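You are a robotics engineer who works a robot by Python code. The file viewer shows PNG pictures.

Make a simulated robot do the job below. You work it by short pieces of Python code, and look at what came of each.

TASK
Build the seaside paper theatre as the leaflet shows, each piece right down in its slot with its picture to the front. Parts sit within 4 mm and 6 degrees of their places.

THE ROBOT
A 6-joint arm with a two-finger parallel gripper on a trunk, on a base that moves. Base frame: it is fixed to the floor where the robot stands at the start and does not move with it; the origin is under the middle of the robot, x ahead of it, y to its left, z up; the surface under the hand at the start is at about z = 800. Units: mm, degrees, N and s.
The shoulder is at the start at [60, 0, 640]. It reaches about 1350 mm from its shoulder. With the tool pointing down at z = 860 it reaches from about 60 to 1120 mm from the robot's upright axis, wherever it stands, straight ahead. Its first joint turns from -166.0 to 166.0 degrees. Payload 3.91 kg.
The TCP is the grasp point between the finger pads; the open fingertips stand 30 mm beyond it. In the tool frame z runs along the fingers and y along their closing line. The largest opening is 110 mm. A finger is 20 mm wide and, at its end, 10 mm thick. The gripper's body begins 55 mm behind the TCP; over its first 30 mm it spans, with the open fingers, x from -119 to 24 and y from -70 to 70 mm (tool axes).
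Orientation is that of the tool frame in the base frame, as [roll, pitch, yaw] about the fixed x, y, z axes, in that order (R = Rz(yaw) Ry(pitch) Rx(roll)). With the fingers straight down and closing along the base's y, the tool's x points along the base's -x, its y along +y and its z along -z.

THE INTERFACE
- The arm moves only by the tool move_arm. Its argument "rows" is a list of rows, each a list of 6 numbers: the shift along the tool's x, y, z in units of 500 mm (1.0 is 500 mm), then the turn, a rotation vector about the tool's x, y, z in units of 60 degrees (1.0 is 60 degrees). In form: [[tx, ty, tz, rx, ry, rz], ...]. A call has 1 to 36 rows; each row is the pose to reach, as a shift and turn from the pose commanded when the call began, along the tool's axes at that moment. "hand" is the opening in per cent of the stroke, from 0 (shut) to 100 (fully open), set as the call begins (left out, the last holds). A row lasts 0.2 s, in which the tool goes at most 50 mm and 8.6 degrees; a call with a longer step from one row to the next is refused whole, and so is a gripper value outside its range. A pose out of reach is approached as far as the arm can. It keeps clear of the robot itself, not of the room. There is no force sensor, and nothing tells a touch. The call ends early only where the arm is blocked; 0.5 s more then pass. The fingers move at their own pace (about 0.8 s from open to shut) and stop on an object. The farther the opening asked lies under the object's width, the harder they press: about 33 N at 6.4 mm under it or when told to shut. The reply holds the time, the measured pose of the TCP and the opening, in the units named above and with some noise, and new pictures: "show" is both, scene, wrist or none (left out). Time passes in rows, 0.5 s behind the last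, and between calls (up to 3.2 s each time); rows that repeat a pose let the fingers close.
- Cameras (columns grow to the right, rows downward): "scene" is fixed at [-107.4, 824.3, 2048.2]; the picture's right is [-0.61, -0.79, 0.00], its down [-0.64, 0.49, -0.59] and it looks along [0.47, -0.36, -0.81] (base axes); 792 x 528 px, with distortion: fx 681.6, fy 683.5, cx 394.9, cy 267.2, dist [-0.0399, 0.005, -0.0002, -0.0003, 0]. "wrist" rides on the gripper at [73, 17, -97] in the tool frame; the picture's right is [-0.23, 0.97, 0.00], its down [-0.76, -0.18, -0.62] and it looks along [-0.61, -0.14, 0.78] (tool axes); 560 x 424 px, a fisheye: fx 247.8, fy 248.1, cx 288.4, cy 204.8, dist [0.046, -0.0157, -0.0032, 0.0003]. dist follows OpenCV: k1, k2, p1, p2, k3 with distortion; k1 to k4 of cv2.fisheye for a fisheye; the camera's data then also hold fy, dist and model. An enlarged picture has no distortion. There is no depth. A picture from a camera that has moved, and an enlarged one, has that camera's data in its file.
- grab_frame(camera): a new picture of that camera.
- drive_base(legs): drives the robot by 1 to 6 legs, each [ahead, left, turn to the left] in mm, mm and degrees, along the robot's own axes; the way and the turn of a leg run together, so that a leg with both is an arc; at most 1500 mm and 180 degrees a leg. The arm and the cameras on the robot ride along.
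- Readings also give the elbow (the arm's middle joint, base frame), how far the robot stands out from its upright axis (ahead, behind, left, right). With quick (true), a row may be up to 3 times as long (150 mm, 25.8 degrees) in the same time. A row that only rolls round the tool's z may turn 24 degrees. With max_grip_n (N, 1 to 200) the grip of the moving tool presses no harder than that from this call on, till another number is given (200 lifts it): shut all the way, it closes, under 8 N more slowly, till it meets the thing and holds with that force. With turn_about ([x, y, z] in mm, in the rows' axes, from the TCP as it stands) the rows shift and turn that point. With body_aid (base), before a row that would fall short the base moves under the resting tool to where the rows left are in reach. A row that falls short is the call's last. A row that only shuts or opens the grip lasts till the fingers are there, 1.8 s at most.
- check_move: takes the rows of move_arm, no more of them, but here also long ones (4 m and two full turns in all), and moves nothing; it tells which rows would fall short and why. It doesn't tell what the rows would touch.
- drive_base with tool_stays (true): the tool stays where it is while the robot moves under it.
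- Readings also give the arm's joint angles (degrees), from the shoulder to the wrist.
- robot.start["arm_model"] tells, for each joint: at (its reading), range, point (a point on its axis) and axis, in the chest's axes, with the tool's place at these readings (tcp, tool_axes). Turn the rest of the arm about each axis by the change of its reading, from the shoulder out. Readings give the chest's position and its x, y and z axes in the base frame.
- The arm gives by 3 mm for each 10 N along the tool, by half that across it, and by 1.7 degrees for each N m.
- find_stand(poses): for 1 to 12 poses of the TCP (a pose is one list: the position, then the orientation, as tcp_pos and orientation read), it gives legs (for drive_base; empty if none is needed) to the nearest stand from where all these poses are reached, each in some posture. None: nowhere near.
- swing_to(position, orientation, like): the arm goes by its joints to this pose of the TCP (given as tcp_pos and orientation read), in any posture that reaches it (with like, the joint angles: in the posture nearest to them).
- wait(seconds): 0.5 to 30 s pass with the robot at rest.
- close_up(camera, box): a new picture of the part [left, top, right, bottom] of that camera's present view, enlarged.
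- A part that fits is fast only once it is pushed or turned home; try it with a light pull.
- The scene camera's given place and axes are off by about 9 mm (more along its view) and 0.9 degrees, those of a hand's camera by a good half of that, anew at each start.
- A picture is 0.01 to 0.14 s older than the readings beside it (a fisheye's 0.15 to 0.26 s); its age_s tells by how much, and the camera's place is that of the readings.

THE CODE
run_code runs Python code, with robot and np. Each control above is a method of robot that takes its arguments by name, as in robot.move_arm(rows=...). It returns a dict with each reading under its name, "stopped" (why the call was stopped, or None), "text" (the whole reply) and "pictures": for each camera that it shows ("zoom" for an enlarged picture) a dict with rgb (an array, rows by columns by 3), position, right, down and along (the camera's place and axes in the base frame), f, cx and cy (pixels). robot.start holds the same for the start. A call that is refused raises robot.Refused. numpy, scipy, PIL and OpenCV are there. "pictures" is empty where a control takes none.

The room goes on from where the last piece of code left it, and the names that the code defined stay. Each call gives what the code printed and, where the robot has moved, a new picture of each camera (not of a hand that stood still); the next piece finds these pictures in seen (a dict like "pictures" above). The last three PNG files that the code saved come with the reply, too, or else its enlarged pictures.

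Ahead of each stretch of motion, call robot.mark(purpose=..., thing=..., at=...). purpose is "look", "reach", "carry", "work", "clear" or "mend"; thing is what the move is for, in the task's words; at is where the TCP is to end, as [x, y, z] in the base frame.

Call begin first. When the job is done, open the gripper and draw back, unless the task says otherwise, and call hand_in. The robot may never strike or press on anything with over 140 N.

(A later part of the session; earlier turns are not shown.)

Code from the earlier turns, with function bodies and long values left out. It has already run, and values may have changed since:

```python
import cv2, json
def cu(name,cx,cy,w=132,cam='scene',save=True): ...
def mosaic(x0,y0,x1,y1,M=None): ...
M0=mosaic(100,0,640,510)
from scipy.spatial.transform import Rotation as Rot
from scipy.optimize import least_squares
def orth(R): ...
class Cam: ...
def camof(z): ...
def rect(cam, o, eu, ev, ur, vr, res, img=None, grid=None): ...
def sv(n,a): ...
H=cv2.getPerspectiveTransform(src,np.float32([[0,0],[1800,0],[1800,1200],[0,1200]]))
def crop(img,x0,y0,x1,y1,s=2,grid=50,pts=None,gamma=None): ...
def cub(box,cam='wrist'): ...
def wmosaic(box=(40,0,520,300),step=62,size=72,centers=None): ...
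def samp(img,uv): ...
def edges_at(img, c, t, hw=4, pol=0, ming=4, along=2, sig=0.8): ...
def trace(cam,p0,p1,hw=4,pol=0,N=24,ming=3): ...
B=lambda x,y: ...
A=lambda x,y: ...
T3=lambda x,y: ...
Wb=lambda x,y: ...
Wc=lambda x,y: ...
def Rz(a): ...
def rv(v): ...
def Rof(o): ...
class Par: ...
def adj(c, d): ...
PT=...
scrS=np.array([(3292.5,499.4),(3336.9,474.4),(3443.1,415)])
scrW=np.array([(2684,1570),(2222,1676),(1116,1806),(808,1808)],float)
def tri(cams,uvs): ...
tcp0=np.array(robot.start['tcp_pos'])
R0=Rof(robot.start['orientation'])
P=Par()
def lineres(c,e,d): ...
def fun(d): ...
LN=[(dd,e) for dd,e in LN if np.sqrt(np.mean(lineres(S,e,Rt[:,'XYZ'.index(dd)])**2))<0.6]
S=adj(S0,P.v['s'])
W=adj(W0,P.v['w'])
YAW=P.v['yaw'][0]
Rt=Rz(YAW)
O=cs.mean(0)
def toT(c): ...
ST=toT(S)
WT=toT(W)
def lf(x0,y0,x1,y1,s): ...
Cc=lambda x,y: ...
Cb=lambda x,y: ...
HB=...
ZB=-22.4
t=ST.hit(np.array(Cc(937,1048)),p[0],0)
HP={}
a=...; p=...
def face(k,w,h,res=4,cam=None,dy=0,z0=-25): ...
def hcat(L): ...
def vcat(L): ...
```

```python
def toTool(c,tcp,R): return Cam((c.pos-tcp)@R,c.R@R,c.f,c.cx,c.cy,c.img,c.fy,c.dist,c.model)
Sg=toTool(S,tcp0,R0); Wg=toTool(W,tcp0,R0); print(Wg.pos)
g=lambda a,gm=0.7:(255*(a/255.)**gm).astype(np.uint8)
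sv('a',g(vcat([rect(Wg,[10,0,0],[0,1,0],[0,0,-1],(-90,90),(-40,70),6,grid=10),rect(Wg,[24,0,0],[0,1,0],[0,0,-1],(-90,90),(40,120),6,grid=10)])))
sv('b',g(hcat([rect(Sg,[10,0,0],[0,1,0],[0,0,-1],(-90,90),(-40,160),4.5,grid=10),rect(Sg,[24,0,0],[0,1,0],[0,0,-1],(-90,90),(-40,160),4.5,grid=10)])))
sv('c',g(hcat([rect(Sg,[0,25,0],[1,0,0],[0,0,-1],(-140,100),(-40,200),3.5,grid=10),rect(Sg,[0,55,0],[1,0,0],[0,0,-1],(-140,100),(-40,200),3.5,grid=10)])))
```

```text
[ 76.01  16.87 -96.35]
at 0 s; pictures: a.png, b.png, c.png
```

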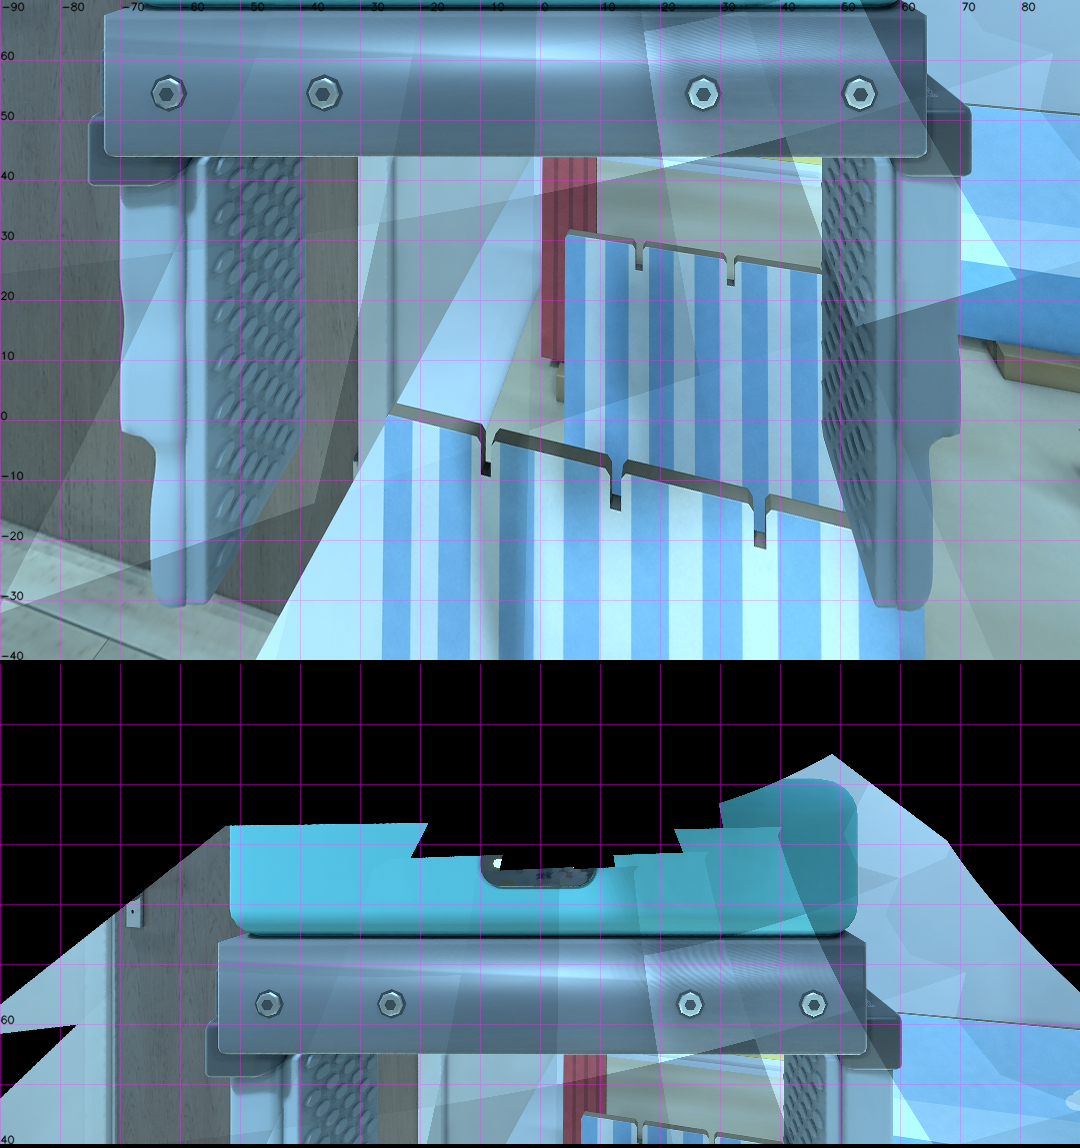

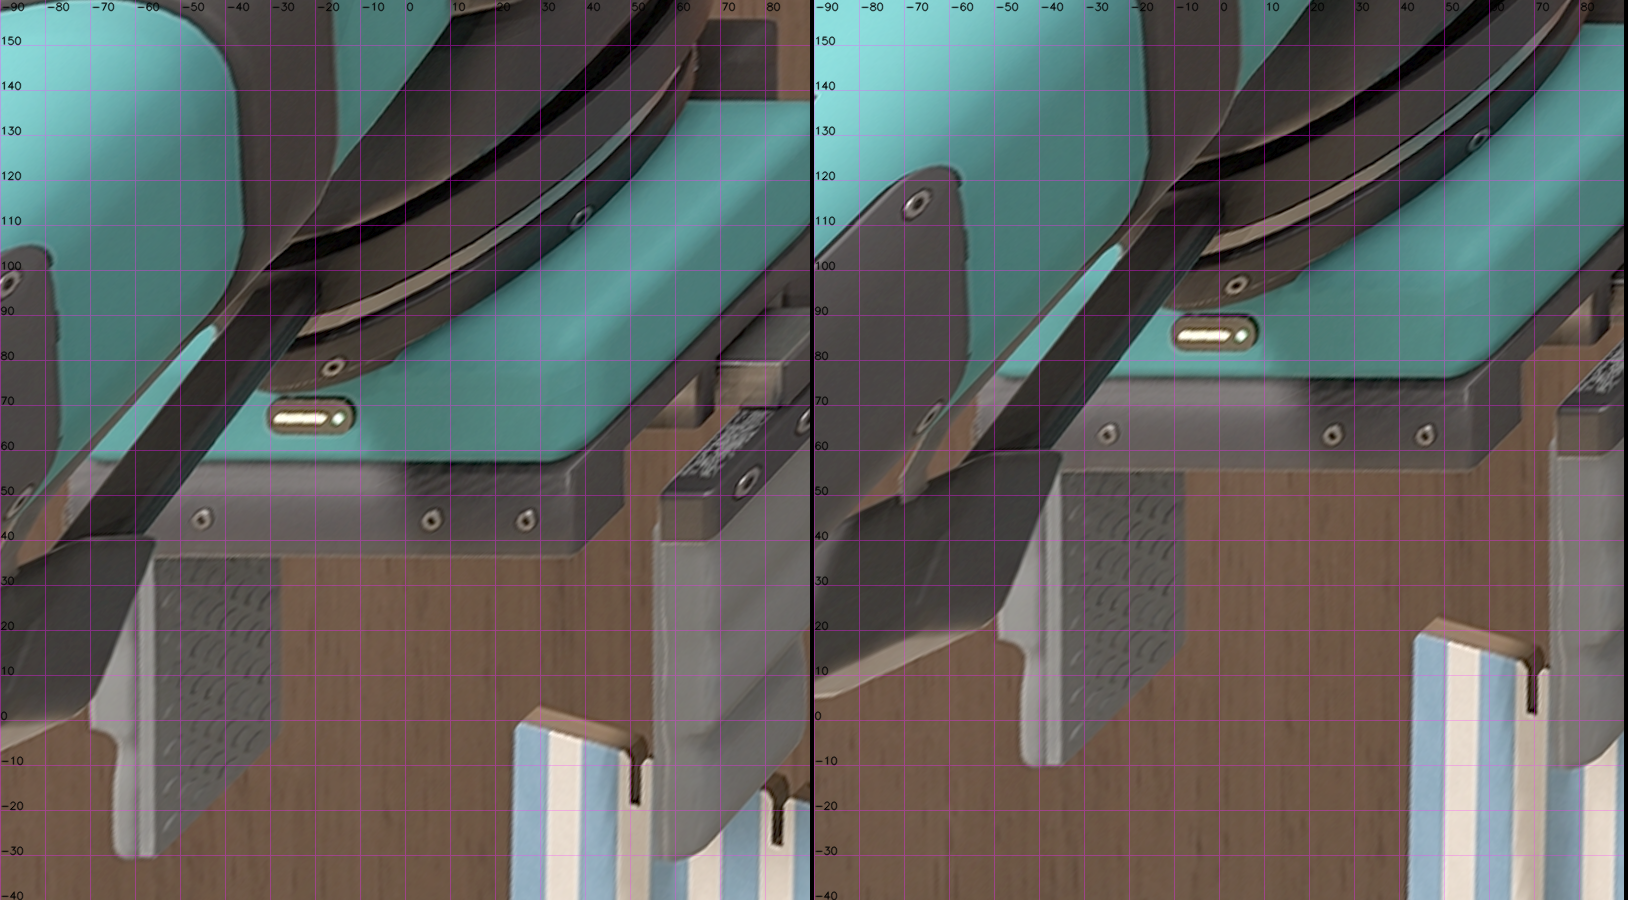

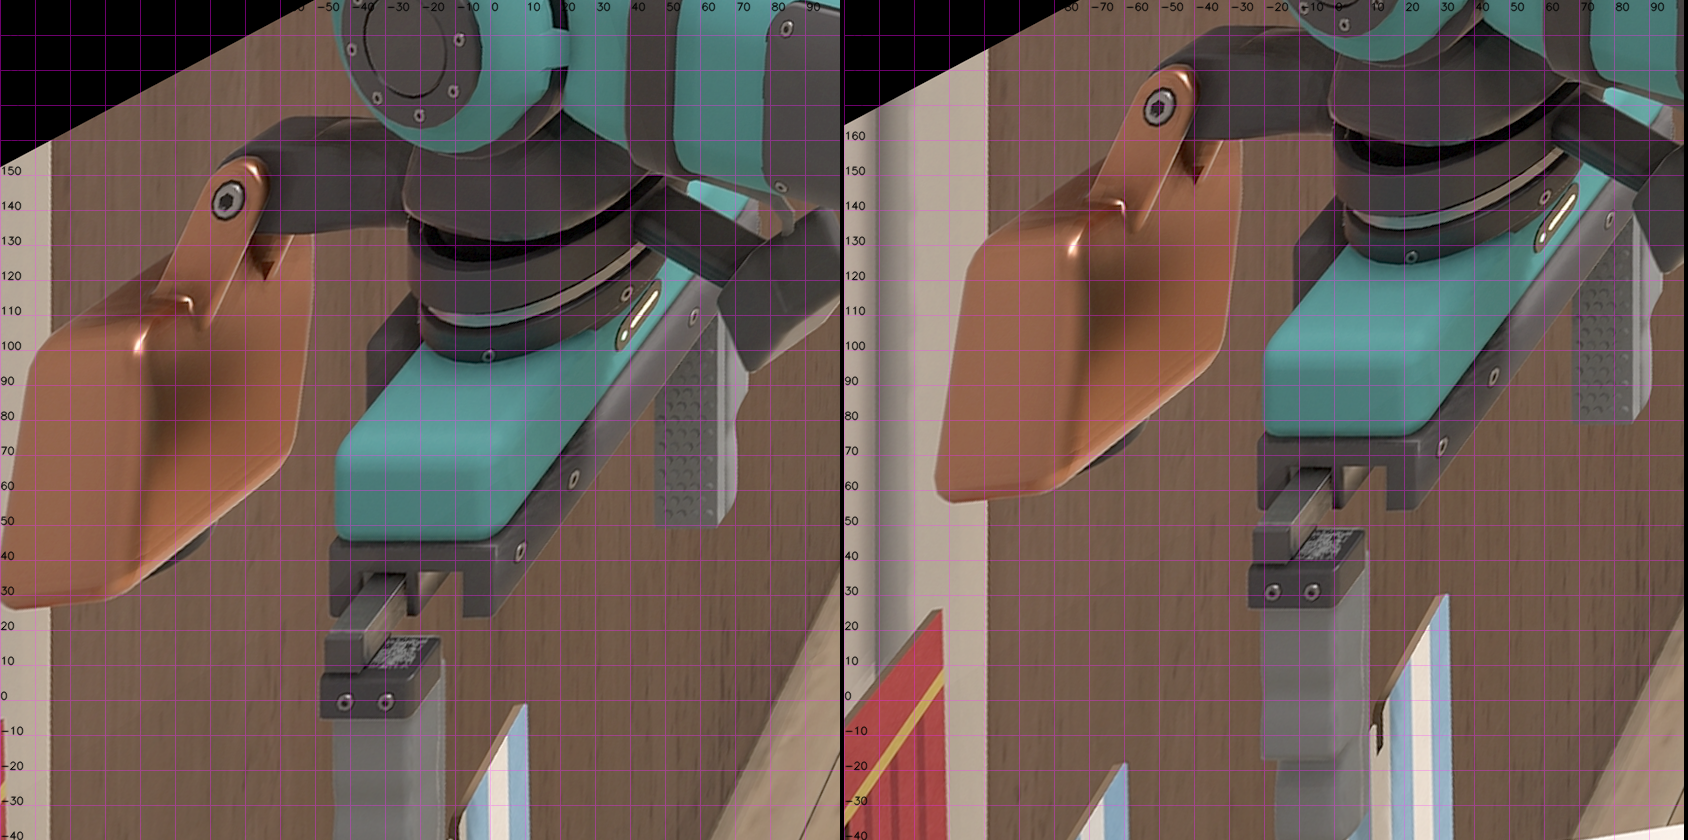

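```python
SLOT0={'back':(92,0,150.5),'island':(70,51.7,50.5),'light':(70,-74.1,24.5),'blue':(48,0,120.5),'whale':(26,57.7,36.5),'boat':(26,-24.2,30.5),'green':(4,0,100.5),'sand':(-20,0,80.5),
'red':(-44,65.8,27.5),'yellow':(-44,19.8,27.5),'parasol':(-44,-58.1,21.5),'castle':(-68,-16,33.5),'ball':(-68,-66,18.5),'archL':(-92,97.7,18.5),'archR':(-92,-97.7,18.5)}
def seg(a,b,n,m=0.8):
    a=np.array(a,float); b=np.array(b,float); L=np.linalg.norm(b-a); t=(b-a)/L
    return a+np.linspace(m,L-m,n)[:,None]*t, np.tile(t,(n,1))
def stage_edges(d,skip=()):
    # list of (name, points, tangents, outward(brighter) direction)
    E=[]; w=d['sw'][0]/2
    for k in SLOT0:
        if k in skip: continue
        x,y,L=d['sl_'+k]; L=L/2; n=max(3,int(L/5))
        for s in (1,-1):
            E.append((k,)+seg([x+s*w,y-L,0],[x+s*w,y+L,0],n,2.5)+(np.array([s,0,0.]),))
            E.append((k+'_e',)+seg([x-w,y+s*L,0],[x+w,y+s*L,0],2,1.3)+(np.array([0,s,0.]),))
    for k in ('wallL','wallR'):
        if k in skip: continue
        x,y,L=d['sl_'+k]; L=L/2
        for s in (1,-1):
            E.append((k,)+seg([x-L,y+s*w,0],[x+L,y+s*w,0],12,2.5)+(np.array([0,s,0.]),))
            E.append((k+'_e',)+seg([x+s*L,y-w,0],[x+s*L,y+w,0],2,1.3)+(np.array([s,0,0.]),))
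    hx,hy,by=d['st']
    for s in (1,-1):
        E.append(('out',)+seg([-hx,s*hy,0],[hx,s*hy,0],16,3)+(None,)); E.append(('out',)+seg([s*hx,-hy,0],[s*hx,hy,0],16,3)+(None,))
        E.append(('col',)+seg([-hx,s*by,0],[hx,s*by,0],16,3)+(None,))
    return E
def match(cam,E,hw=4,ming=5,mask=None,along=1.5):
    # returns list of (edge index, point idx, image point, normal)
    out=[]; Hh,Ww=cam.img.shape[:2]
    for i,(k,p,t,o) in enumerate(E):
        c=cam.proj(p); tt=cam.proj(p+0.2*t)-c; tt/=np.linalg.norm(tt,axis=1,keepdims=True); n=np.stack([-tt[:,1],tt[:,0]],-1)
        ins=(c[:,0]>hw+8)&(c[:,0]<Ww-hw-8)&(c[:,1]>hw+8)&(c[:,1]<Hh-hw-8)&(((p-cam.pos)@cam.R[2])>0)
        if mask is not None: ins&=mask(p)
        if ins.any():
            ci=np.clip(c.astype(int),hw+6,[Ww-hw-7,Hh-hw-7])
            for dx,dy in ((1,1),(1,-1),(-1,1),(-1,-1)): ins&=cam.img[ci[:,1]+dy*(hw+5),ci[:,0]+dx*(hw+5)].max(1)>0
        if not ins.any(): continue
        idx=np.where(ins)[0]
        pol=0 if o is None else int(np.sign(((cam.proj(p+0.2*o)-c)*n).sum(1)[idx].mean()))
        e,ok,b=edges_at(cam.img,c[idx],tt[idx],hw,pol,ming,along=along)
        if ok.any(): out.append((i,idx[ok],e[ok],n[idx][ok]))
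    return out
def eres(cam,E,Mt):
    if not Mt: return np.zeros(0)
    p=np.concatenate([E[i][1][idx] for i,idx,e,n in Mt]); e=np.concatenate([m[2] for m in Mt]); n=np.concatenate([m[3] for m in Mt])
    return ((cam.proj(p)-e)*n).sum(1)
G=Par(); G.add('sw',3.3); G.add('st',[105,130,110],[.3,.3,.3])
for k,v in SLOT0.items(): G.add('sl_'+k,v,[0.03,0.05 if v[1]==0 else 3,3])
G.add('sl_wallL',[0,117,120.5],[0.1,2,2]); G.add('sl_wallR',[0,-117,120.5],[0.1,2,2])
G.add('s',np.zeros(6)); G.add('w',np.zeros(6))
ST1=Cam(ST.pos*1.0035-[0.28,0,0],ST.R,ST.f,ST.cx,ST.cy,ST.img); WT1=Cam(WT.pos*1.0035-[0.28,0,0],WT.R,WT.f,WT.cx,WT.cy,WT.img,WT.fy,WT.dist,WT.model)
for k in PT: G.add(k,(P.v[k]-O)@Rt*1.0035)
for it in range(2):
    E=stage_edges(G.v); Ms=match(adj(ST1,G.v['s']),E,3); Mw=match(adj(WT1,G.v['w']),E,3)
    def fun(d):
        s=adj(ST1,d['s']); w=adj(WT1,d['w']); E=stage_edges(d); out=[eres(s,E,Ms)/0.25,eres(w,E,Mw)/0.5]
        for k,(a,b) in PT.items(): out+=[(s.proj(d[k])-a)/0.8,(w.proj(d[k])-b)/1.0]
        for dd,e in LN: out.append(lineres(s,e,np.eye(3)['XYZ'.index(dd)])/0.3)
        return out
    G.solve(fun,nfev=15)
for k in G.v: print(k,G.v[k],G.sd[k])
r=fun(G.v); print([round(float(np.sqrt(np.mean(q**2))),2) for q in r], len(r[0]),len(r[1]))
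ST=adj(ST1,G.v['s']); WT=adj(WT1,G.v['w']); print(ST.pos,WT.pos)
```

```text
sw [3.27] [0.01]
st [104.95 130.07 110.23] [0.03 0.05 0.04]
sl_back [ 92.05  -0.01 150.83] [0.02 0.04 0.11]
sl_island [70.02 52.03 50.79] [0.02 0.05 0.1 ]
sl_light [ 70.   -74.08  24.72] [0.02 0.06 0.1 ]
sl_blue [ 48.01   0.   120.81] [0.02 0.03 0.1 ]
sl_whale [26.01 58.04 36.79] [0.02 0.05 0.09]
sl_boat [ 26.   -24.01  30.75] [0.02 0.05 0.09]
sl_green [  4.01   0.01 100.82] [0.02 0.03 0.1 ]
sl_sand [-19.99   0.02  80.77] [0.02 0.04 0.1 ]
sl_red [-43.97  66.07  27.76] [0.02 0.06 0.1 ]
sl_yellow [-44.01  20.06  27.76] [0.02 0.05 0.1 ]
sl_parasol [-43.98 -58.01  21.74] [0.02 0.06 0.11]
sl_castle [-67.99 -15.99  33.76] [0.02 0.05 0.1 ]
sl_ball [-67.98 -65.99  18.76] [0.02 0.06 0.11]
sl_archL [-91.98  98.07  18.73] [0.03 0.06 0.09]
sl_archR [-91.99 -97.98  18.73] [0.03 0.06 0.11]
sl_wallL [  0.08 117.05 120.73] [0.04 0.05 0.09]
sl_wallR [   0.06 -117.02  120.79] [0.04 0.04 0.09]
s [ 0.3  -0.57 -1.11 -0.03 -0.02  0.01] [0.64 0.42 0.31 0.02 0.02 0.01]
w [ 0.02 -0.07 -0.2  -0.04  0.01  0.02] [0.14 0.3  0.23 0.04 0.02 0.02]
tab [-157.68 -572.57  -31.39] [0.25 0.56 0.73]
brd [-149.47 -499.16  -22.82] [0.24 0.42 0.64]
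sbr [ 104.78 -130.05   -0.34] [0.26 0.25 0.39]
sbl [104.57 130.45  -0.25] [0.29 0.29 0.42]
bbr [ 104.86 -110.18    0.04] [0.26 0.26 0.39]
bbl [104.71 109.99   0.32] [0.28 0.28 0.4 ]
bsr [ -18.29 -109.79    0.26] [0.21 0.24 0.36]
w1bl [  78.32 -303.09   -2.46] [0.29 0.25 0.54]
w1br [  78.64 -466.89   -3.37] [0.41 0.52 0.92]
w1tr [  81.96 -466.25  165.21] [0.54 0.62 0.88]
w2tr [ 151.87 -426.12  165.11] [0.48 0.35 0.54]
lht [  78.61 -240.17  122.47] [0.24 0.21 0.34]
yr [ -46.13 -475.07   54.67] [0.22 0.44 0.72]
gr [-101.32 -475.01   55.04] [0.21 0.39 0.62]
wl [   8.99 -215.14   54.86] [0.21 0.22 0.38]
[0.56, 0.37, 0.07, 0.07, 0.08, 0.07, 0.2, 0.17, 0.49, 0.58, 0.56, 0.51, 0.19, 0.22, 0.05, 0.04, 0.77, 0.59, 0.74, 0.58, 0.38, 0.21, 0.61, 0.37, 0.46, 0.28, 0.3, 0.21, 0.13, 0.09, 0.94, 0.61, 0.14, 0.26, 0.81, 0.27, 0.63, 0.29, 0.11, 0.12, 0.11, 0.11, 0.15, 0.15, 0.56, 0.13, 0.11, 0.08] 372 219
[-502.76  657.41 1230.06] [ -40.54 -357.35  364.22]
at 0 s; pictures: none, as the robot has not moved
```

```python
SLOT={'back':(92,0,150),'island':(70,52,50),'light':(70,-74,24),'blue':(48,0,120),'whale':(26,58,36),'boat':(26,-24,30),'green':(4,0,100),'sand':(-20,0,80),
'red':(-44,66,27),'yellow':(-44,20,27),'parasol':(-44,-58,21),'castle':(-68,-16,33),'ball':(-68,-66,18),'archL':(-92,98,18),'archR':(-92,-98,18),'wallL':(0,117,120),'wallR':(0,-117,120)}
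SM={'sw':np.array([3.27]),'st':np.array([104.95,130.05,110.2])}
for k,v in SLOT.items(): SM['sl_'+k]=np.array([v[0],v[1],v[2]+0.77])
# gripper edges in the tool frame
def grip_edges(d):
    xr,yr,zr,xf,yf,zt=d['g']; E=[]
    E.append(('rail',)+seg([xr,-40,zr],[xr,40,zr],30)+(None,))
    for s in (1,-1):
        E.append(('railend',)+seg([xr,s*yr,-57],[xr,s*yr,-72],8)+(None,))
        E.append(('padfar',)+seg([-xf,s*yf,-15],[-xf,s*yf,24],14)+(None,))
    return E
K=Par(); K.add('g',[23.7,53.9,-55,10,55,30],[0.4,2,0.2,0.3,0.5,0.1]); K.add('scr',[0.2,45.7,25.06,-63.2],[0.3,5,5,5]); K.add('m',np.zeros(6),[5,5,5,1,1,1]); K.add('o',np.r_[O,YAW]); K.add('dr',np.zeros(3),[0.1,0.1,0.1])
Wg=toTool(W,tcp0,R0)
E=grip_edges(K.v); Mg=match(Wg,E,8,3)
tips=np.array([[10,-56,30.],[10,56,30.]])
def fun(d):
    w=adj(Wg,d['m']); E=grip_edges(d); out=[eres(w,E,Mg)/1.0]
    dx,y1,y2,z=d['scr']; x=d['g'][0]+dx; Q=np.array([[x,y1,z],[x,y2,z],[x,-y2,z],[x,-y1,z]])
    Rb=rv(d['dr'])@R0; Rt_=Rz(d['o'][3]); QT=(Q@Rb.T+tcp0-d['o'][:3])@Rt_
    out+=[(w.proj(Q)-scrW)/2,(ST.proj(QT[:3])-scrS)/0.4]
    out.append(((Rb@w.pos+tcp0-d['o'][:3])@Rt_-WT.pos)/0.2)
    out.append(Rot.from_matrix((w.R@Rb.T@Rt_).T@WT.R).as_rotvec(degrees=True)/0.03)
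    return out
K.solve(fun)
for k in K.v: print(k,K.v[k],K.sd[k])
print([round(float(np.sqrt(np.mean(q**2))),2) for q in fun(K.v)])
Wm=adj(Wg,K.v['m']); print(Wm.pos); O=K.v['o'][:3].copy(); YAW=K.v['o'][3]; Rt=Rz(YAW)
sv('a',g(rect(Wm,[10,0,0],[0,1,0],[0,0,-1],(-80,80),(-40,50),9,grid=5)))
sv('b',vcat([rect(WT,[0,0,165.2],[0,-1,0],[1,0,0],(350,475),(72,92),12,grid=2),rect(WT,[0,0,165.2],[0,-1,0],[1,0,0],(315,440),(142,162),12,grid=2),rect(WT,[0,0,54.9],[0,-1,0],[1,0,0],(360,485),(-54,-34),12,grid=2)]))
```

```text
g [ 23.46  53.73 -55.     9.86  55.11  30.  ] [0.32 0.23 0.2  0.27 0.26 0.1 ]
scr [ -0.31  45.87  25.13 -63.11] [0.18 0.15 0.09 0.25]
m [-0.03  0.3   0.19 -0.02  0.16 -0.04] [0.19 0.3  0.38 0.09 0.07 0.03]
o [488.08 252.8  830.47   8.98] [0.96 0.26 0.3  0.12]
dr [-0.08 -0.   -0.  ] [0.05 0.09 0.1 ]
[1.35, 0.52, 0.27, 0.2, 0.13]
[ 75.68  16.76 -96.38]
at 0 s; pictures: a.png, b.png
```

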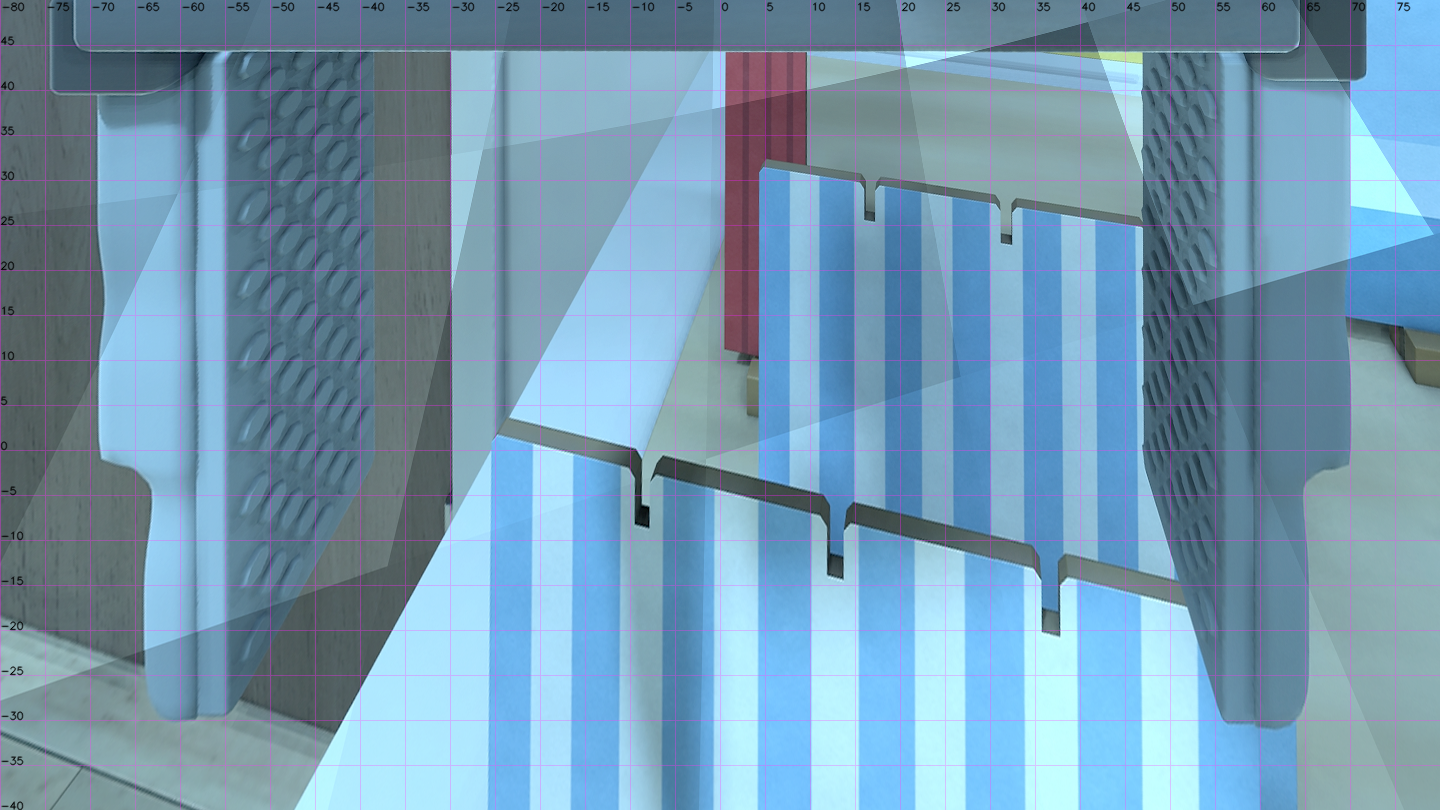

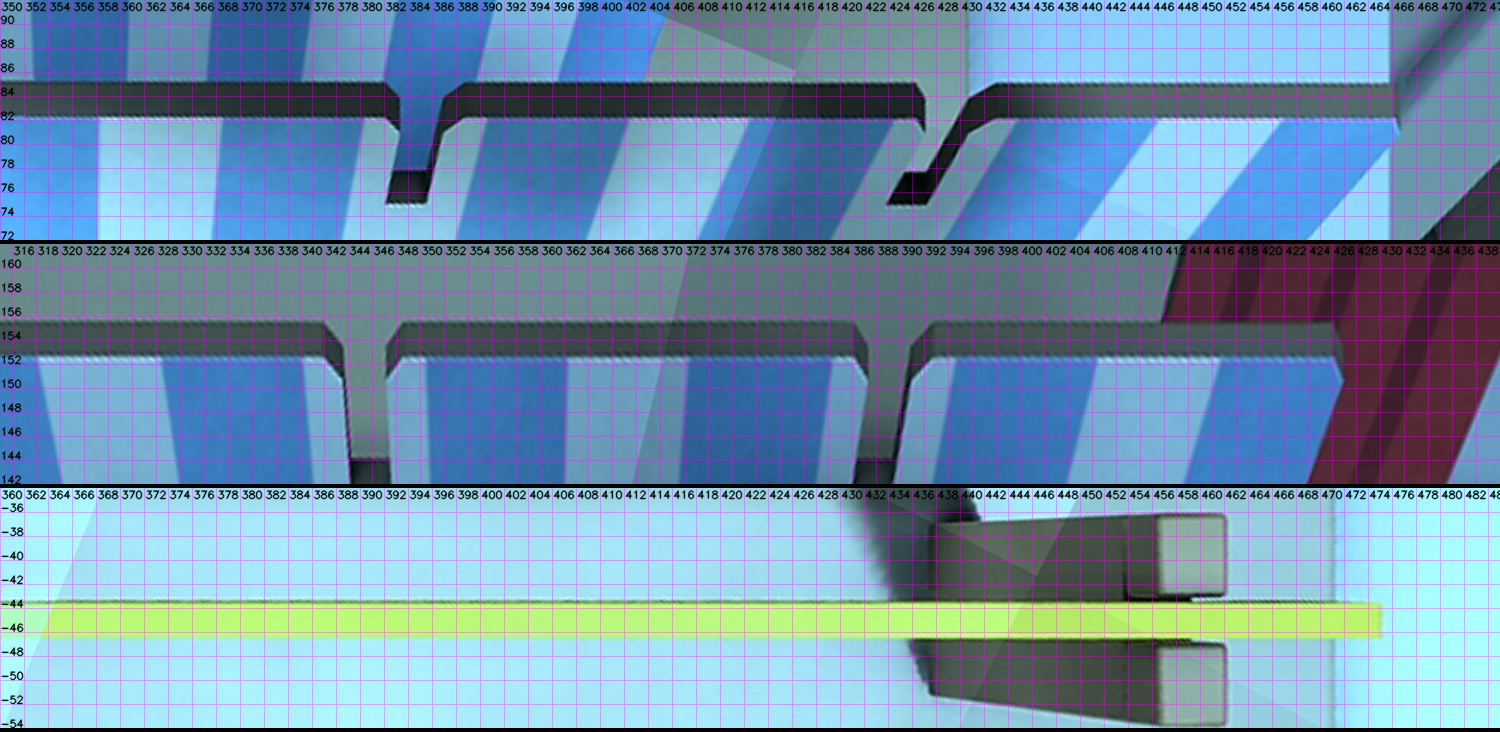

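```python
from scipy.spatial.transform import Slerp
ZB=-22.0
for k,(a,b) in HB.items():
    p=ST.hit(np.array([a,b]),ZB); HP[k]=[p[:,0].mean()+8.7,p[:,1].mean()]
print({k:np.round(v,1).tolist() for k,v in HP.items()})
RA=np.array([[0,-1,0],[-1,0,0],[0,0,-1.]]).T
CMD={'p':tcp0.copy(),'R':Rof([180,0,180])}   # commanded pose, base frame
O0=O.copy(); Rt0=Rt.copy()                   # fixed frame in which commands are written
def t2b(p,R): return Rt0@np.array(p,float)+O0, Rt0@R
def b2t(p,R): return Rt0.T@(np.array(p)-O0), Rt0.T@R
def cmdT(): return b2t(CMD['p'],CMD['R'])
def plan(wps,v=36,w=7.5,acc=0.4,blend=35,vend=None):
    # wps: list of (p,R[,speed]) in T; starts from the commanded pose
    p0,Rs=cmdT(); Ps=[p0]+[np.array(q[0],float) for q in wps]; Rr=[Rs]+[q[1] for q in wps]; Vs=[q[2] if len(q)>2 else v for q in wps]
    n=len(wps); sl=Slerp(np.arange(n+1),Rot.from_matrix(Rr)); Ps=np.array(Ps); L=np.maximum(np.linalg.norm(np.diff(Ps,axis=0),axis=1),1e-6)
    u=np.linspace(0,n,200*n+1); pos=np.stack([np.interp(u,np.arange(n+1),Ps[:,k]) for k in range(3)],-1)
    for i in range(1,n):
        b=wps[i-1][3] if len(wps[i-1])>3 else blend
        b=min(b,0.49*L[i-1],0.49*L[i]); a0,a1=b/L[i-1],b/L[i]
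        if b<=1e-3: continue
        m=(u>i-a0)&(u<i+a1); t=np.where(u[m]<i,0.5*(u[m]-i+a0)/a0,0.5+0.5*(u[m]-i)/a1)[:,None]
        A_=Ps[i]+(Ps[i-1]-Ps[i])*a0; B_=Ps[i]+(Ps[i+1]-Ps[i])*a1
        pos[m]=(1-t)**2*A_+2*t*(1-t)*Ps[i]+t*t*B_
    rot=sl(u); dp=np.linalg.norm(np.diff(pos,axis=0),axis=1); da=np.degrees((rot[:-1].inv()*rot[1:]).magnitude())
    ds=np.maximum(np.maximum(dp/v,da/w),1e-9); vs=np.array(Vs)[np.minimum(u[:-1].astype(int),n-1)]
    lim=np.minimum(1,ds/np.maximum(dp/vs,1e-12)); sp=np.r_[0,np.minimum(lim[:-1],lim[1:]),0]
    for i in range(1,len(sp)): sp[i]=min(sp[i],np.sqrt(sp[i-1]**2+2*acc*ds[i-1]))
    for i in range(len(sp)-2,-1,-1): sp[i]=min(sp[i],np.sqrt(sp[i+1]**2+2*acc*ds[i]))
    t=np.r_[0,np.cumsum(2*ds/np.maximum(sp[:-1]+sp[1:],1e-9))]; N=max(1,int(np.ceil(t[-1]))); uu=np.interp(np.arange(1,N+1)*t[-1]/N,t,u)
    return [(np.array([np.interp(x,u,pos[:,k]) for k in range(3)]),sl(min(x,n)).as_matrix()) for x in uu]
def rows_of(path):
    p0,R0_=cmdT(); return [list(R0_.T@(p-p0)/500)+list(Rot.from_matrix(R0_.T@R).as_rotvec(degrees=True)/60) for p,R in path]
LOG=[]; LAST={'r':robot.start}
def run(path,hand=None,**kw):
    r=None
    for i in range(0,len(path),36):
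        ch=path[i:i+36]; a=dict(rows=[[float(x) for x in q] for q in rows_of(ch)],**kw)
        if hand is not None: a['hand']=float(hand)
        r=robot.move_arm(**a); CMD['p'],CMD['R']=t2b(*ch[-1]); LAST['r']=r
        LOG.append(dict(cmd=cmdT(),r={k:v for k,v in r.items() if k!='pictures'}))
        if r['stopped']: print('STOPPED',r['text']); break
    rep(r); return r
def readT(r=None):
    r=r or LAST['r']; return b2t(r['tcp_pos'],Rof(r['orientation']))
def rep(r):
    p,R=readT(r); pc,Rc=cmdT(); print('t',r['clock'],'cmd',pc,'read-cmd',p-pc,'rot',Rot.from_matrix(R@Rc.T).as_rotvec(degrees=True),'open',r['opening'],'j',r['joint angles'])
def go(wps,hand=None,v=36,w=7.5,acc=0.4,blend=35,**kw): return run(plan(wps,v,w,acc,blend),hand,**kw)
def mark(purpose,thing,p): robot.mark(purpose=purpose,thing=thing,at=[round(float(x),1) for x in t2b(p,RA)[0]])
def pose6(p,R):
    p,R=t2b(p,R); return [float(x) for x in p]+[float(x) for x in Rot.from_matrix(R).as_euler('xyz',degrees=True)]
print(cmdT())
RB=rv([40,0,0])@RA; print(RB)
tests=[([80,-241,125],RA),([290,-71,175],RA),([210,0,90],RA),([-99,428,60],RA),([-99,268,35],RA),([140,250,45],RB),([48,-110,50],RB),([-68,-66,40],RA)]
for p,R in tests: print(p,robot.check_move(rows=[[float(x) for x in q] for q in rows_of([(np.array(p)+[0,0,100],R),(np.array(p),R)])])['text'])
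```

```text
{'back': [290.4, -70.4], 'island': [210.3, -0.2], 'boat': [210.3, -125.5], 'archL': [230.1, -247.7], 'blue': [140.2, 345.1], 'green': [80.5, 344.6], 'sand': [20.3, 344.9], 'whale': [-39.9, 269.8], 'ball': [-100.0, 269.7], 'red': [-39.9, 360.1], 'castle': [-99.9, 344.9], 'yellow': [-39.8, 434.9], 'parasol': [-99.9, 429.9], 'light': [80.0, -241.0], 'wallF': [79.8, -386.2], 'wallB': [150.4, -286.1], 'cloud': [10.2, -343.2], 'sun': [-44.4, -343.2], 'gull': [-99.3, -343.2], 'arch': [229.8, -344.9]}
(array([  31.55, -386.16,  267.93]), array([[-0.99,  0.16,  0.  ],
       [ 0.16,  0.99,  0.  ],
       [ 0.  ,  0.  , -1.  ]]))
[[ 0.   -1.    0.  ]
 [-0.77  0.    0.64]
 [-0.64  0.   -0.77]]
[80, -241, 125] every row is in reach
[290, -71, 175] every row is in reach
[210, 0, 90] every row is in reach
[-99, 428, 60] every row is in reach
[-99, 268, 35] every row is in reach
[140, 250, 45] every row is in reach
[48, -110, 50] every row is in reach
[-68, -66, 40] every row is in reach
at 0 s; pictures: scene, wrist
```

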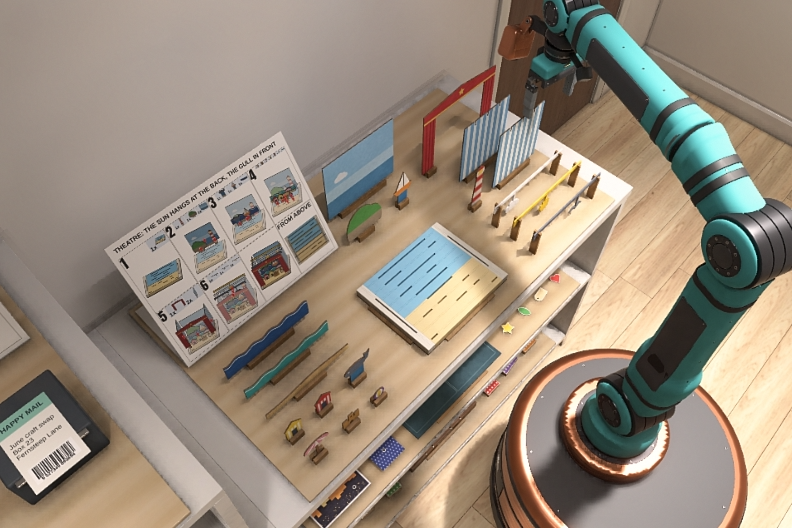

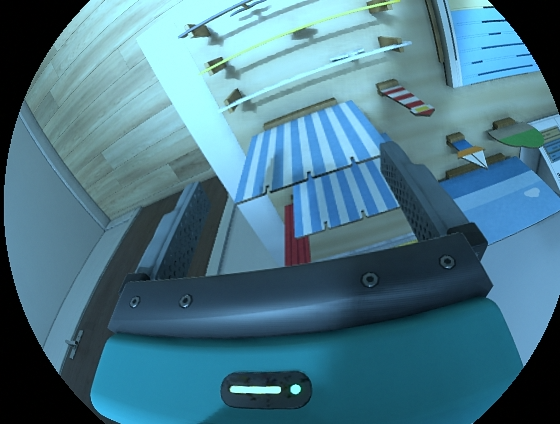

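```python
HP.update({'back':[290,-70],'island':[210,0],'boat':[210,-125],'arch':[230,-345],'blue':[140,345],'green':[80,345],'sand':[20,345],'whale':[-40,270],'ball':[-100,270],'red':[-40,360],'castle':[-100,345],'yellow':[-40,435],'parasol':[-100,430],'light':[80,-241],'wallF':[80,-386],'wallB':[150,-346],'cloud':[10,-345],'sun':[-45,-345],'gull':[-100,-345]})
mark('reach','lighthouse',[80,-240.5,126])
r=go([([80,-240.5,255],RA),([80,-240.5,168],RA,25)],hand=16,blend=50)
print(r['text'])
```

```text
t 5.0 cmd [  80.  -240.5  168. ] read-cmd [-0.15 -0.11  0.23] rot [-0.1   0.1   0.02] open 17.5 j [-2.9, -5.0, 0.0, 102.9, -0.1, 81.9, -96.0]
clock: 5.0
tcp_pos: [604.5, 27.6, 998.7]
orientation: [179.9, -0.1, -81.0]
opening: 17.5
joint angles: [-2.9, -5.0, 0.0, 102.9, -0.1, 81.9, -96.0]
elbow: [53.5, 1.3, 1237.1]
joints allow a turn about the tool's z of: [260.0, -70.0]
robot x, y, heading: [-1.9, 1.3, 0.1]
stands out: [664.0, 305.0, 305.0, 305.0]
chest position: [60.9, 0.6, 638.8]
chest axes: [[1.0, 0.0, -0.0026], [0.0, 1.0, -0.0001], [0.0026, 0.0001, 1.0]]
at 5 s; pictures: scene, wrist
```

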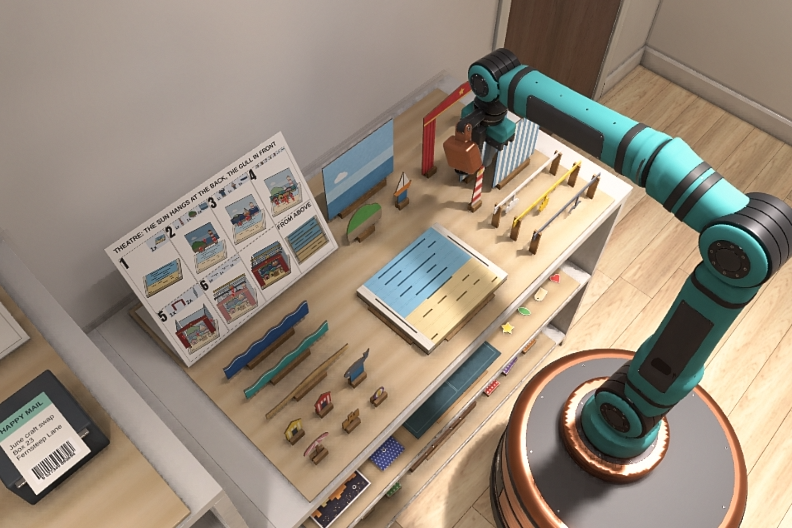

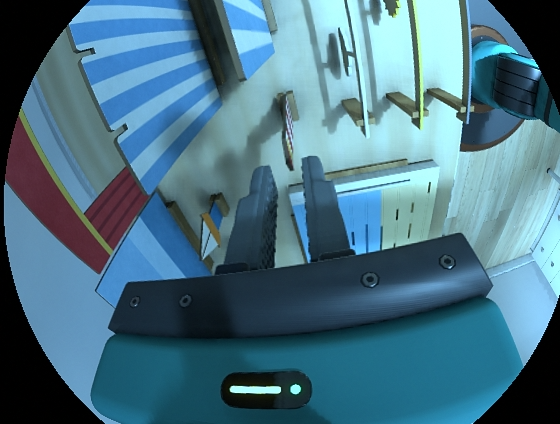

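```python
p=seen['wrist']; pb=np.array(r['tcp_pos']); Rb=Rof(r['orientation']); print('given mount',Rb.T@(p['position']-pb), p['age_s'])
def tool2cam(p,R,img=None):  # wrist camera in T for a tool pose in T
    return Cam(p+R@Wm.pos,Wm.R@R.T,Wm.f,Wm.cx,Wm.cy,img,Wm.fy,Wm.dist,Wm.model)
def cam2tool(c):
    R=c.R.T@Wm.R; return c.pos-R@Wm.pos,R
W1=wmosaic((215,60,450,290))
V={}
sv('a',crop(W1.img,1300,350,2750,1700,1.1))
```

```text
given mount [ 74.65  16.42 -97.44] 0.181
at 5 s; pictures: a.png
```

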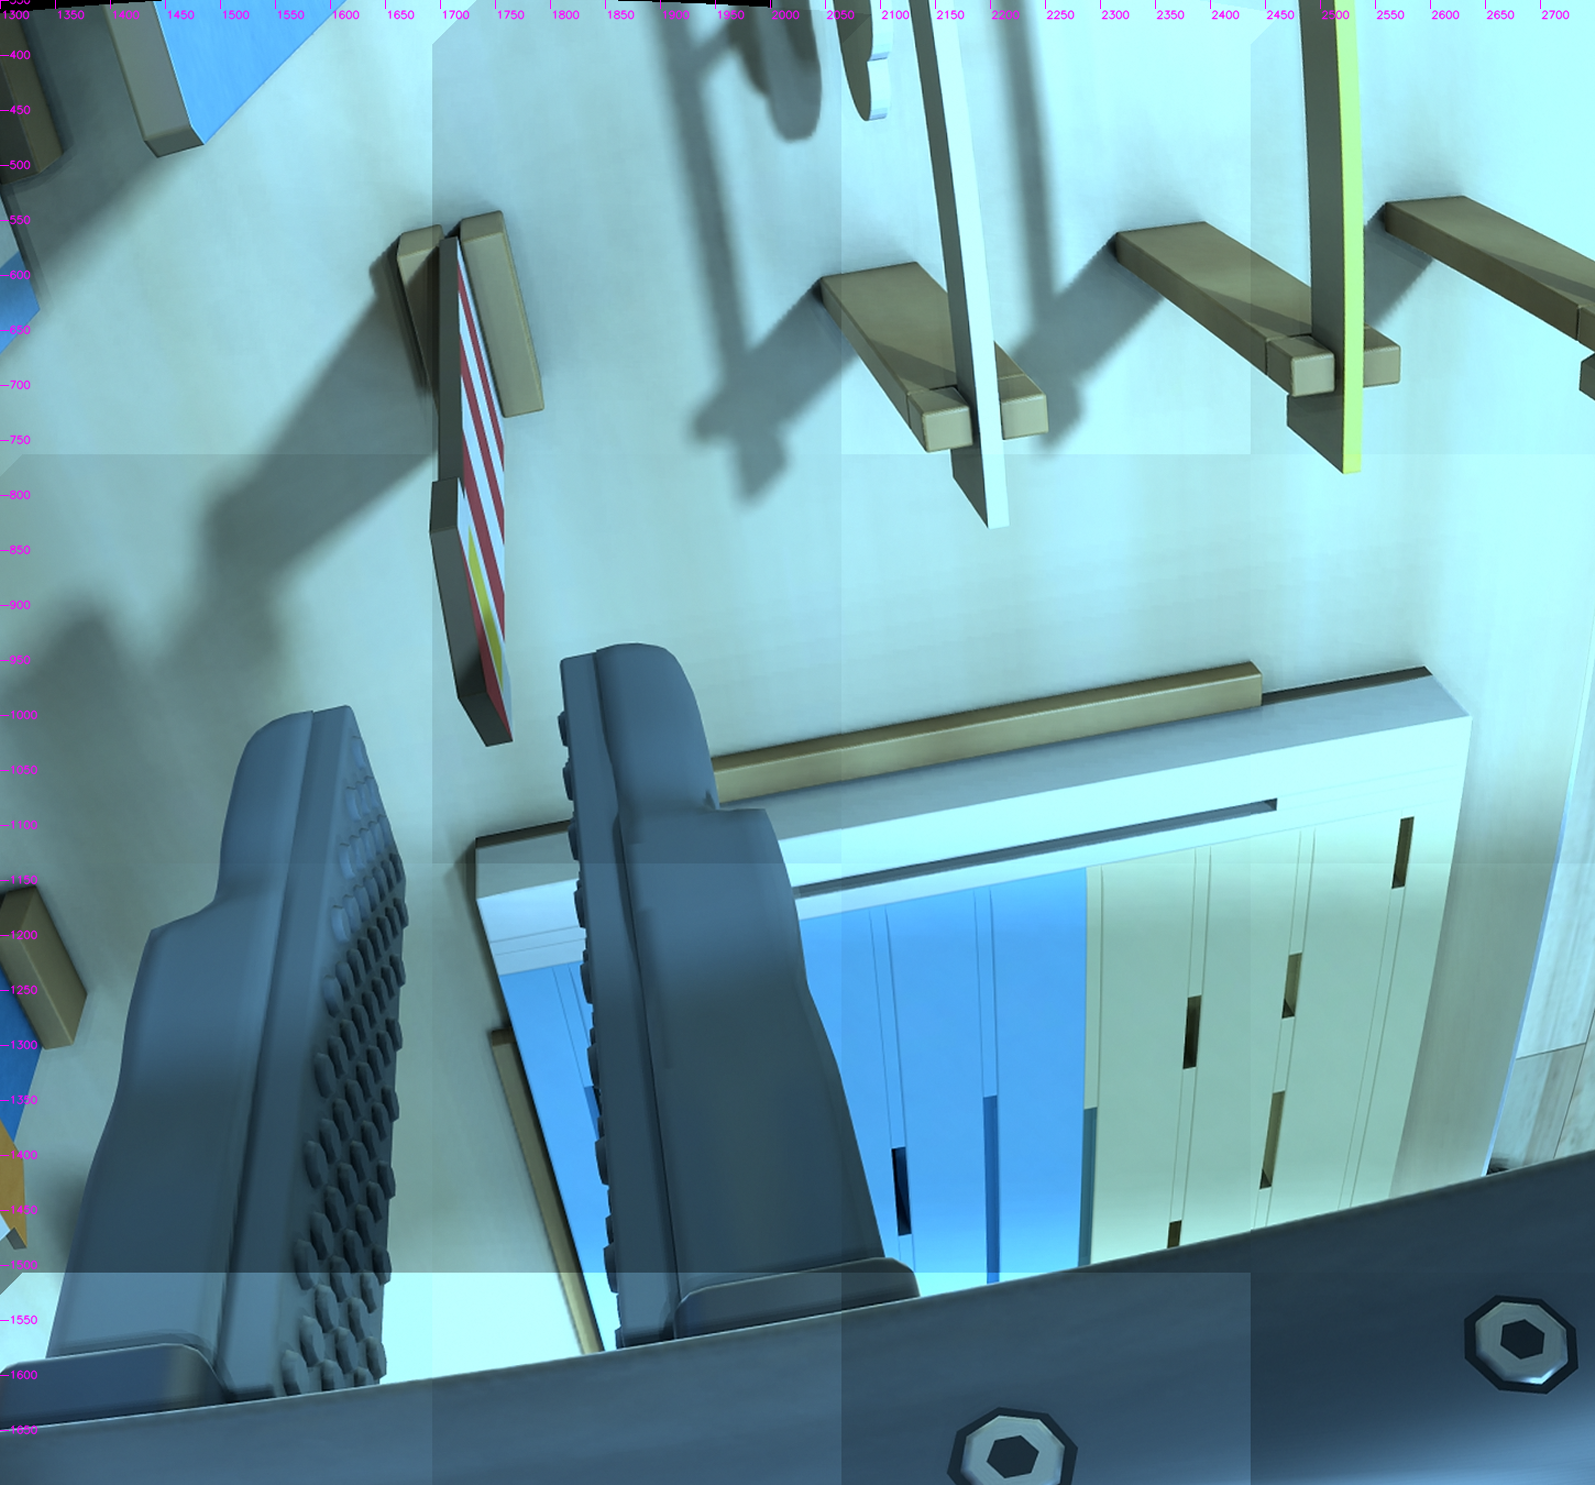

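```python
def hitbox(o,Pts,lo,hi):
    d=Pts-o; d=np.where(abs(d)<1e-9,1e-9,d); t0=(np.array(lo)-o)/d; t1=(np.array(hi)-o)/d
    tn=np.minimum(t0,t1).max(-1); tf=np.maximum(t0,t1).min(-1); return (tn<tf)&(tf>0)&(tn<0.999)
def gboxes(op,m=1.2):
    h=op/2; Bx=[([-23.5,-54,-102],[23.5,54,-55]),([-125,-28,-160],[-60,28,-72]),([-36,-36,-160],[36,36,-100])]
    for s in (1,-1):
        for x,t,z0,z1 in ((10,10,0,30),(11,15,-40,4),(12.5,17,-56,-39)):
            Bx.append(([-x,min(s*h,s*(h+t)),z0],[x,max(s*h,s*(h+t)),z1]))
    return [(np.array(a)-m,np.array(b)+m) for a,b in Bx]
PH={'back':(108,170),'island':(55,88),'light':(17,126),'blue':(108,50),'whale':(36,68),'boat':(29,95),'green':(108,37),'sand':(108,24),'red':(21,57),'yellow':(21,57),'parasol':(30,62),'castle':(21,39),'ball':(14,29)}
PLACED=[]
def tboxes():
    Bx=[]
    for k in PLACED:
        if k in PH:
            x,y,L=SLOT[k]; w,h=PH[k]; t=2.6+h*0.02; Bx.append(([x-t,y-w-1,-1],[x+t,y+w+1,h+1]))
        elif k.startswith('wall'):
            y=SLOT[k][1]; Bx.append(([-83,y-4,-1],[83,y+4,171]))
        elif k=='arch': Bx+= [([-96,-128,-1],[-88,-85,200]),([-96,85,-1],[-88,128,200]),([-97,-128,150],[-87,128,202])]
    return Bx
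def vismask(cam,p,R,op,held=None):
    GB=gboxes(op)+(held or []); TB=tboxes()
    def f(Pts):
        ok=np.ones(len(Pts),bool); o=R.T@(cam.pos-p); Q=(Pts-p)@R
        for lo,hi in GB: ok&=~hitbox(o,Q,lo,hi)
        for lo,hi in TB: ok&=~hitbox(cam.pos,Pts,lo,hi)
        return ok
    return f
def drawM(cam,E,Mt,img=None):
    v=(cam.img if img is None else img).copy()
    for i,idx,e,n in Mt:
        c=cam.proj(E[i][1][idx]); rs=((c-e)*n).sum(1)
        for q,x in zip(e,rs): cv2.circle(v,(int(q[0]),int(q[1])),3,(0,255,0) if abs(x)<1 else (255,0,0),-1)
    return v
def dense(E,k=3):
    out=[]
    for nm,p,t,o in E:
        if len(p)>2: p=np.linspace(p[0],p[-1],len(p)*k); t=np.tile(t[0],(len(p),1))
        out.append((nm,p,t,o))
    return out
def locate(img,p,R,op,held=None,extra=(),hws=(16,8,4,3),sig=(2,2,2,.3,.3,.3),show=None,stage=True):
    c0=tool2cam(p,R,img); d=np.zeros(6)
    E=(dense(stage_edges(SM,skip=[k for k in SLOT if k in PLACED or (k.startswith('arch') and 'arch' in PLACED)])) if stage else [])+list(extra)
    for hw in hws:
        c=adj(c0,d); pt,Rt_=cam2tool(c); mk=vismask(c,pt,Rt_,op,held)
        Eu=[e if (hw<=8 or e[3] is not None) else (e[0],e[1][:0],e[2][:0],e[3]) for e in E]
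        Mt=match(c,Eu,hw,4,mk)
        fs=max(0.4,hw/8)
        def f(x):
            r=eres(adj(c0,x),E,Mt)/fs; return np.r_[np.sign(r)*np.sqrt(4*np.log1p(r*r/4)),x/np.array(sig)]
        o=least_squares(f,d); d=o.x
    c=adj(c0,d); r=eres(c,E,Mt); pt,Rt_=cam2tool(c)
    sd=np.sqrt(np.diag(np.linalg.inv(o.jac.T@o.jac)))
    print('n',len(r),'inl',(abs(r)<1).sum(),'rms',round(float(np.sqrt(np.mean(r[abs(r)<1]**2))),2),'sd',sd,'| tool',pt,'true-cmd',pt-cmdT()[0],'rot',Rot.from_matrix(Rt_@cmdT()[1].T).as_rotvec(degrees=True))
    if show: 
        e=np.concatenate([m[2] for m in Mt]); lo=e.min(0)-60; hi=e.max(0)+60; sv(show,crop(drawM(c,E,Mt),lo[0],lo[1],hi[0],hi[1],min(1.5,1400/max(hi-lo))))
    return c,pt,Rt_
c,pt,Rt_=locate(W1.img,*readT(),17.5,show='a'); V['light_h']=(c,pt,Rt_,cmdT(),readT())
q=np.array([1300+484/1.1,350+690/1.1]); print('tip front',c.hit(q,122.5), tri([ST,c],[PT['lht'][0],q]))
```

```text
n 310 inl 304 rms 0.37 sd [0.22 0.2  0.12 0.03 0.04 0.01] | tool [  80.35 -239.45  167.64] true-cmd [ 0.35  1.05 -0.36] rot [-0.16 -0.02 -0.02]
tip front [  79.3  -240.05  122.5 ] [  78.91 -240.16  122.36]
at 5 s; pictures: a.png
```

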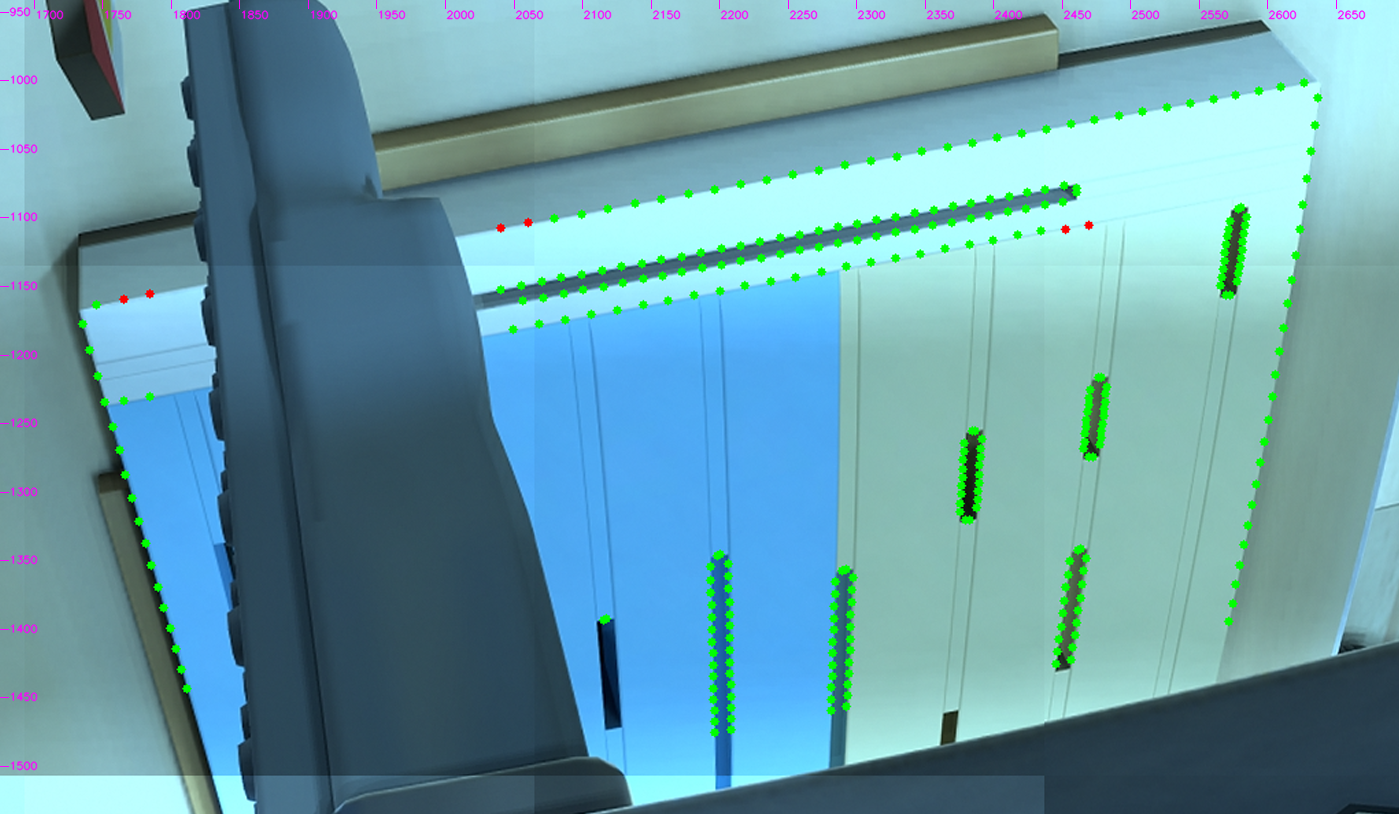

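```python
r=go([([80.2,-241.2,126.3],RA,14)])
def hold(n,hand=None,**kw): return run([cmdT()]*n,hand,**kw)
r=hold(1,0)
```

```text
t 6.6 cmd [  80.2 -241.2  126.3] read-cmd [-0.68 -0.87  0.73] rot [-0.1  -0.    0.02] open 17.5 j [-2.9, -4.7, 0.0, 106.9, -0.1, 77.6, -96.1]
t 7.1 cmd [  80.2 -241.2  126.3] read-cmd [-0.48 -0.91  0.53] rot [ 0.   -0.2   0.02] open 2.2 j [-2.8, -4.7, 0.0, 107.0, -0.1, 77.4, -96.1]
at 7 s; pictures: scene, wrist
```

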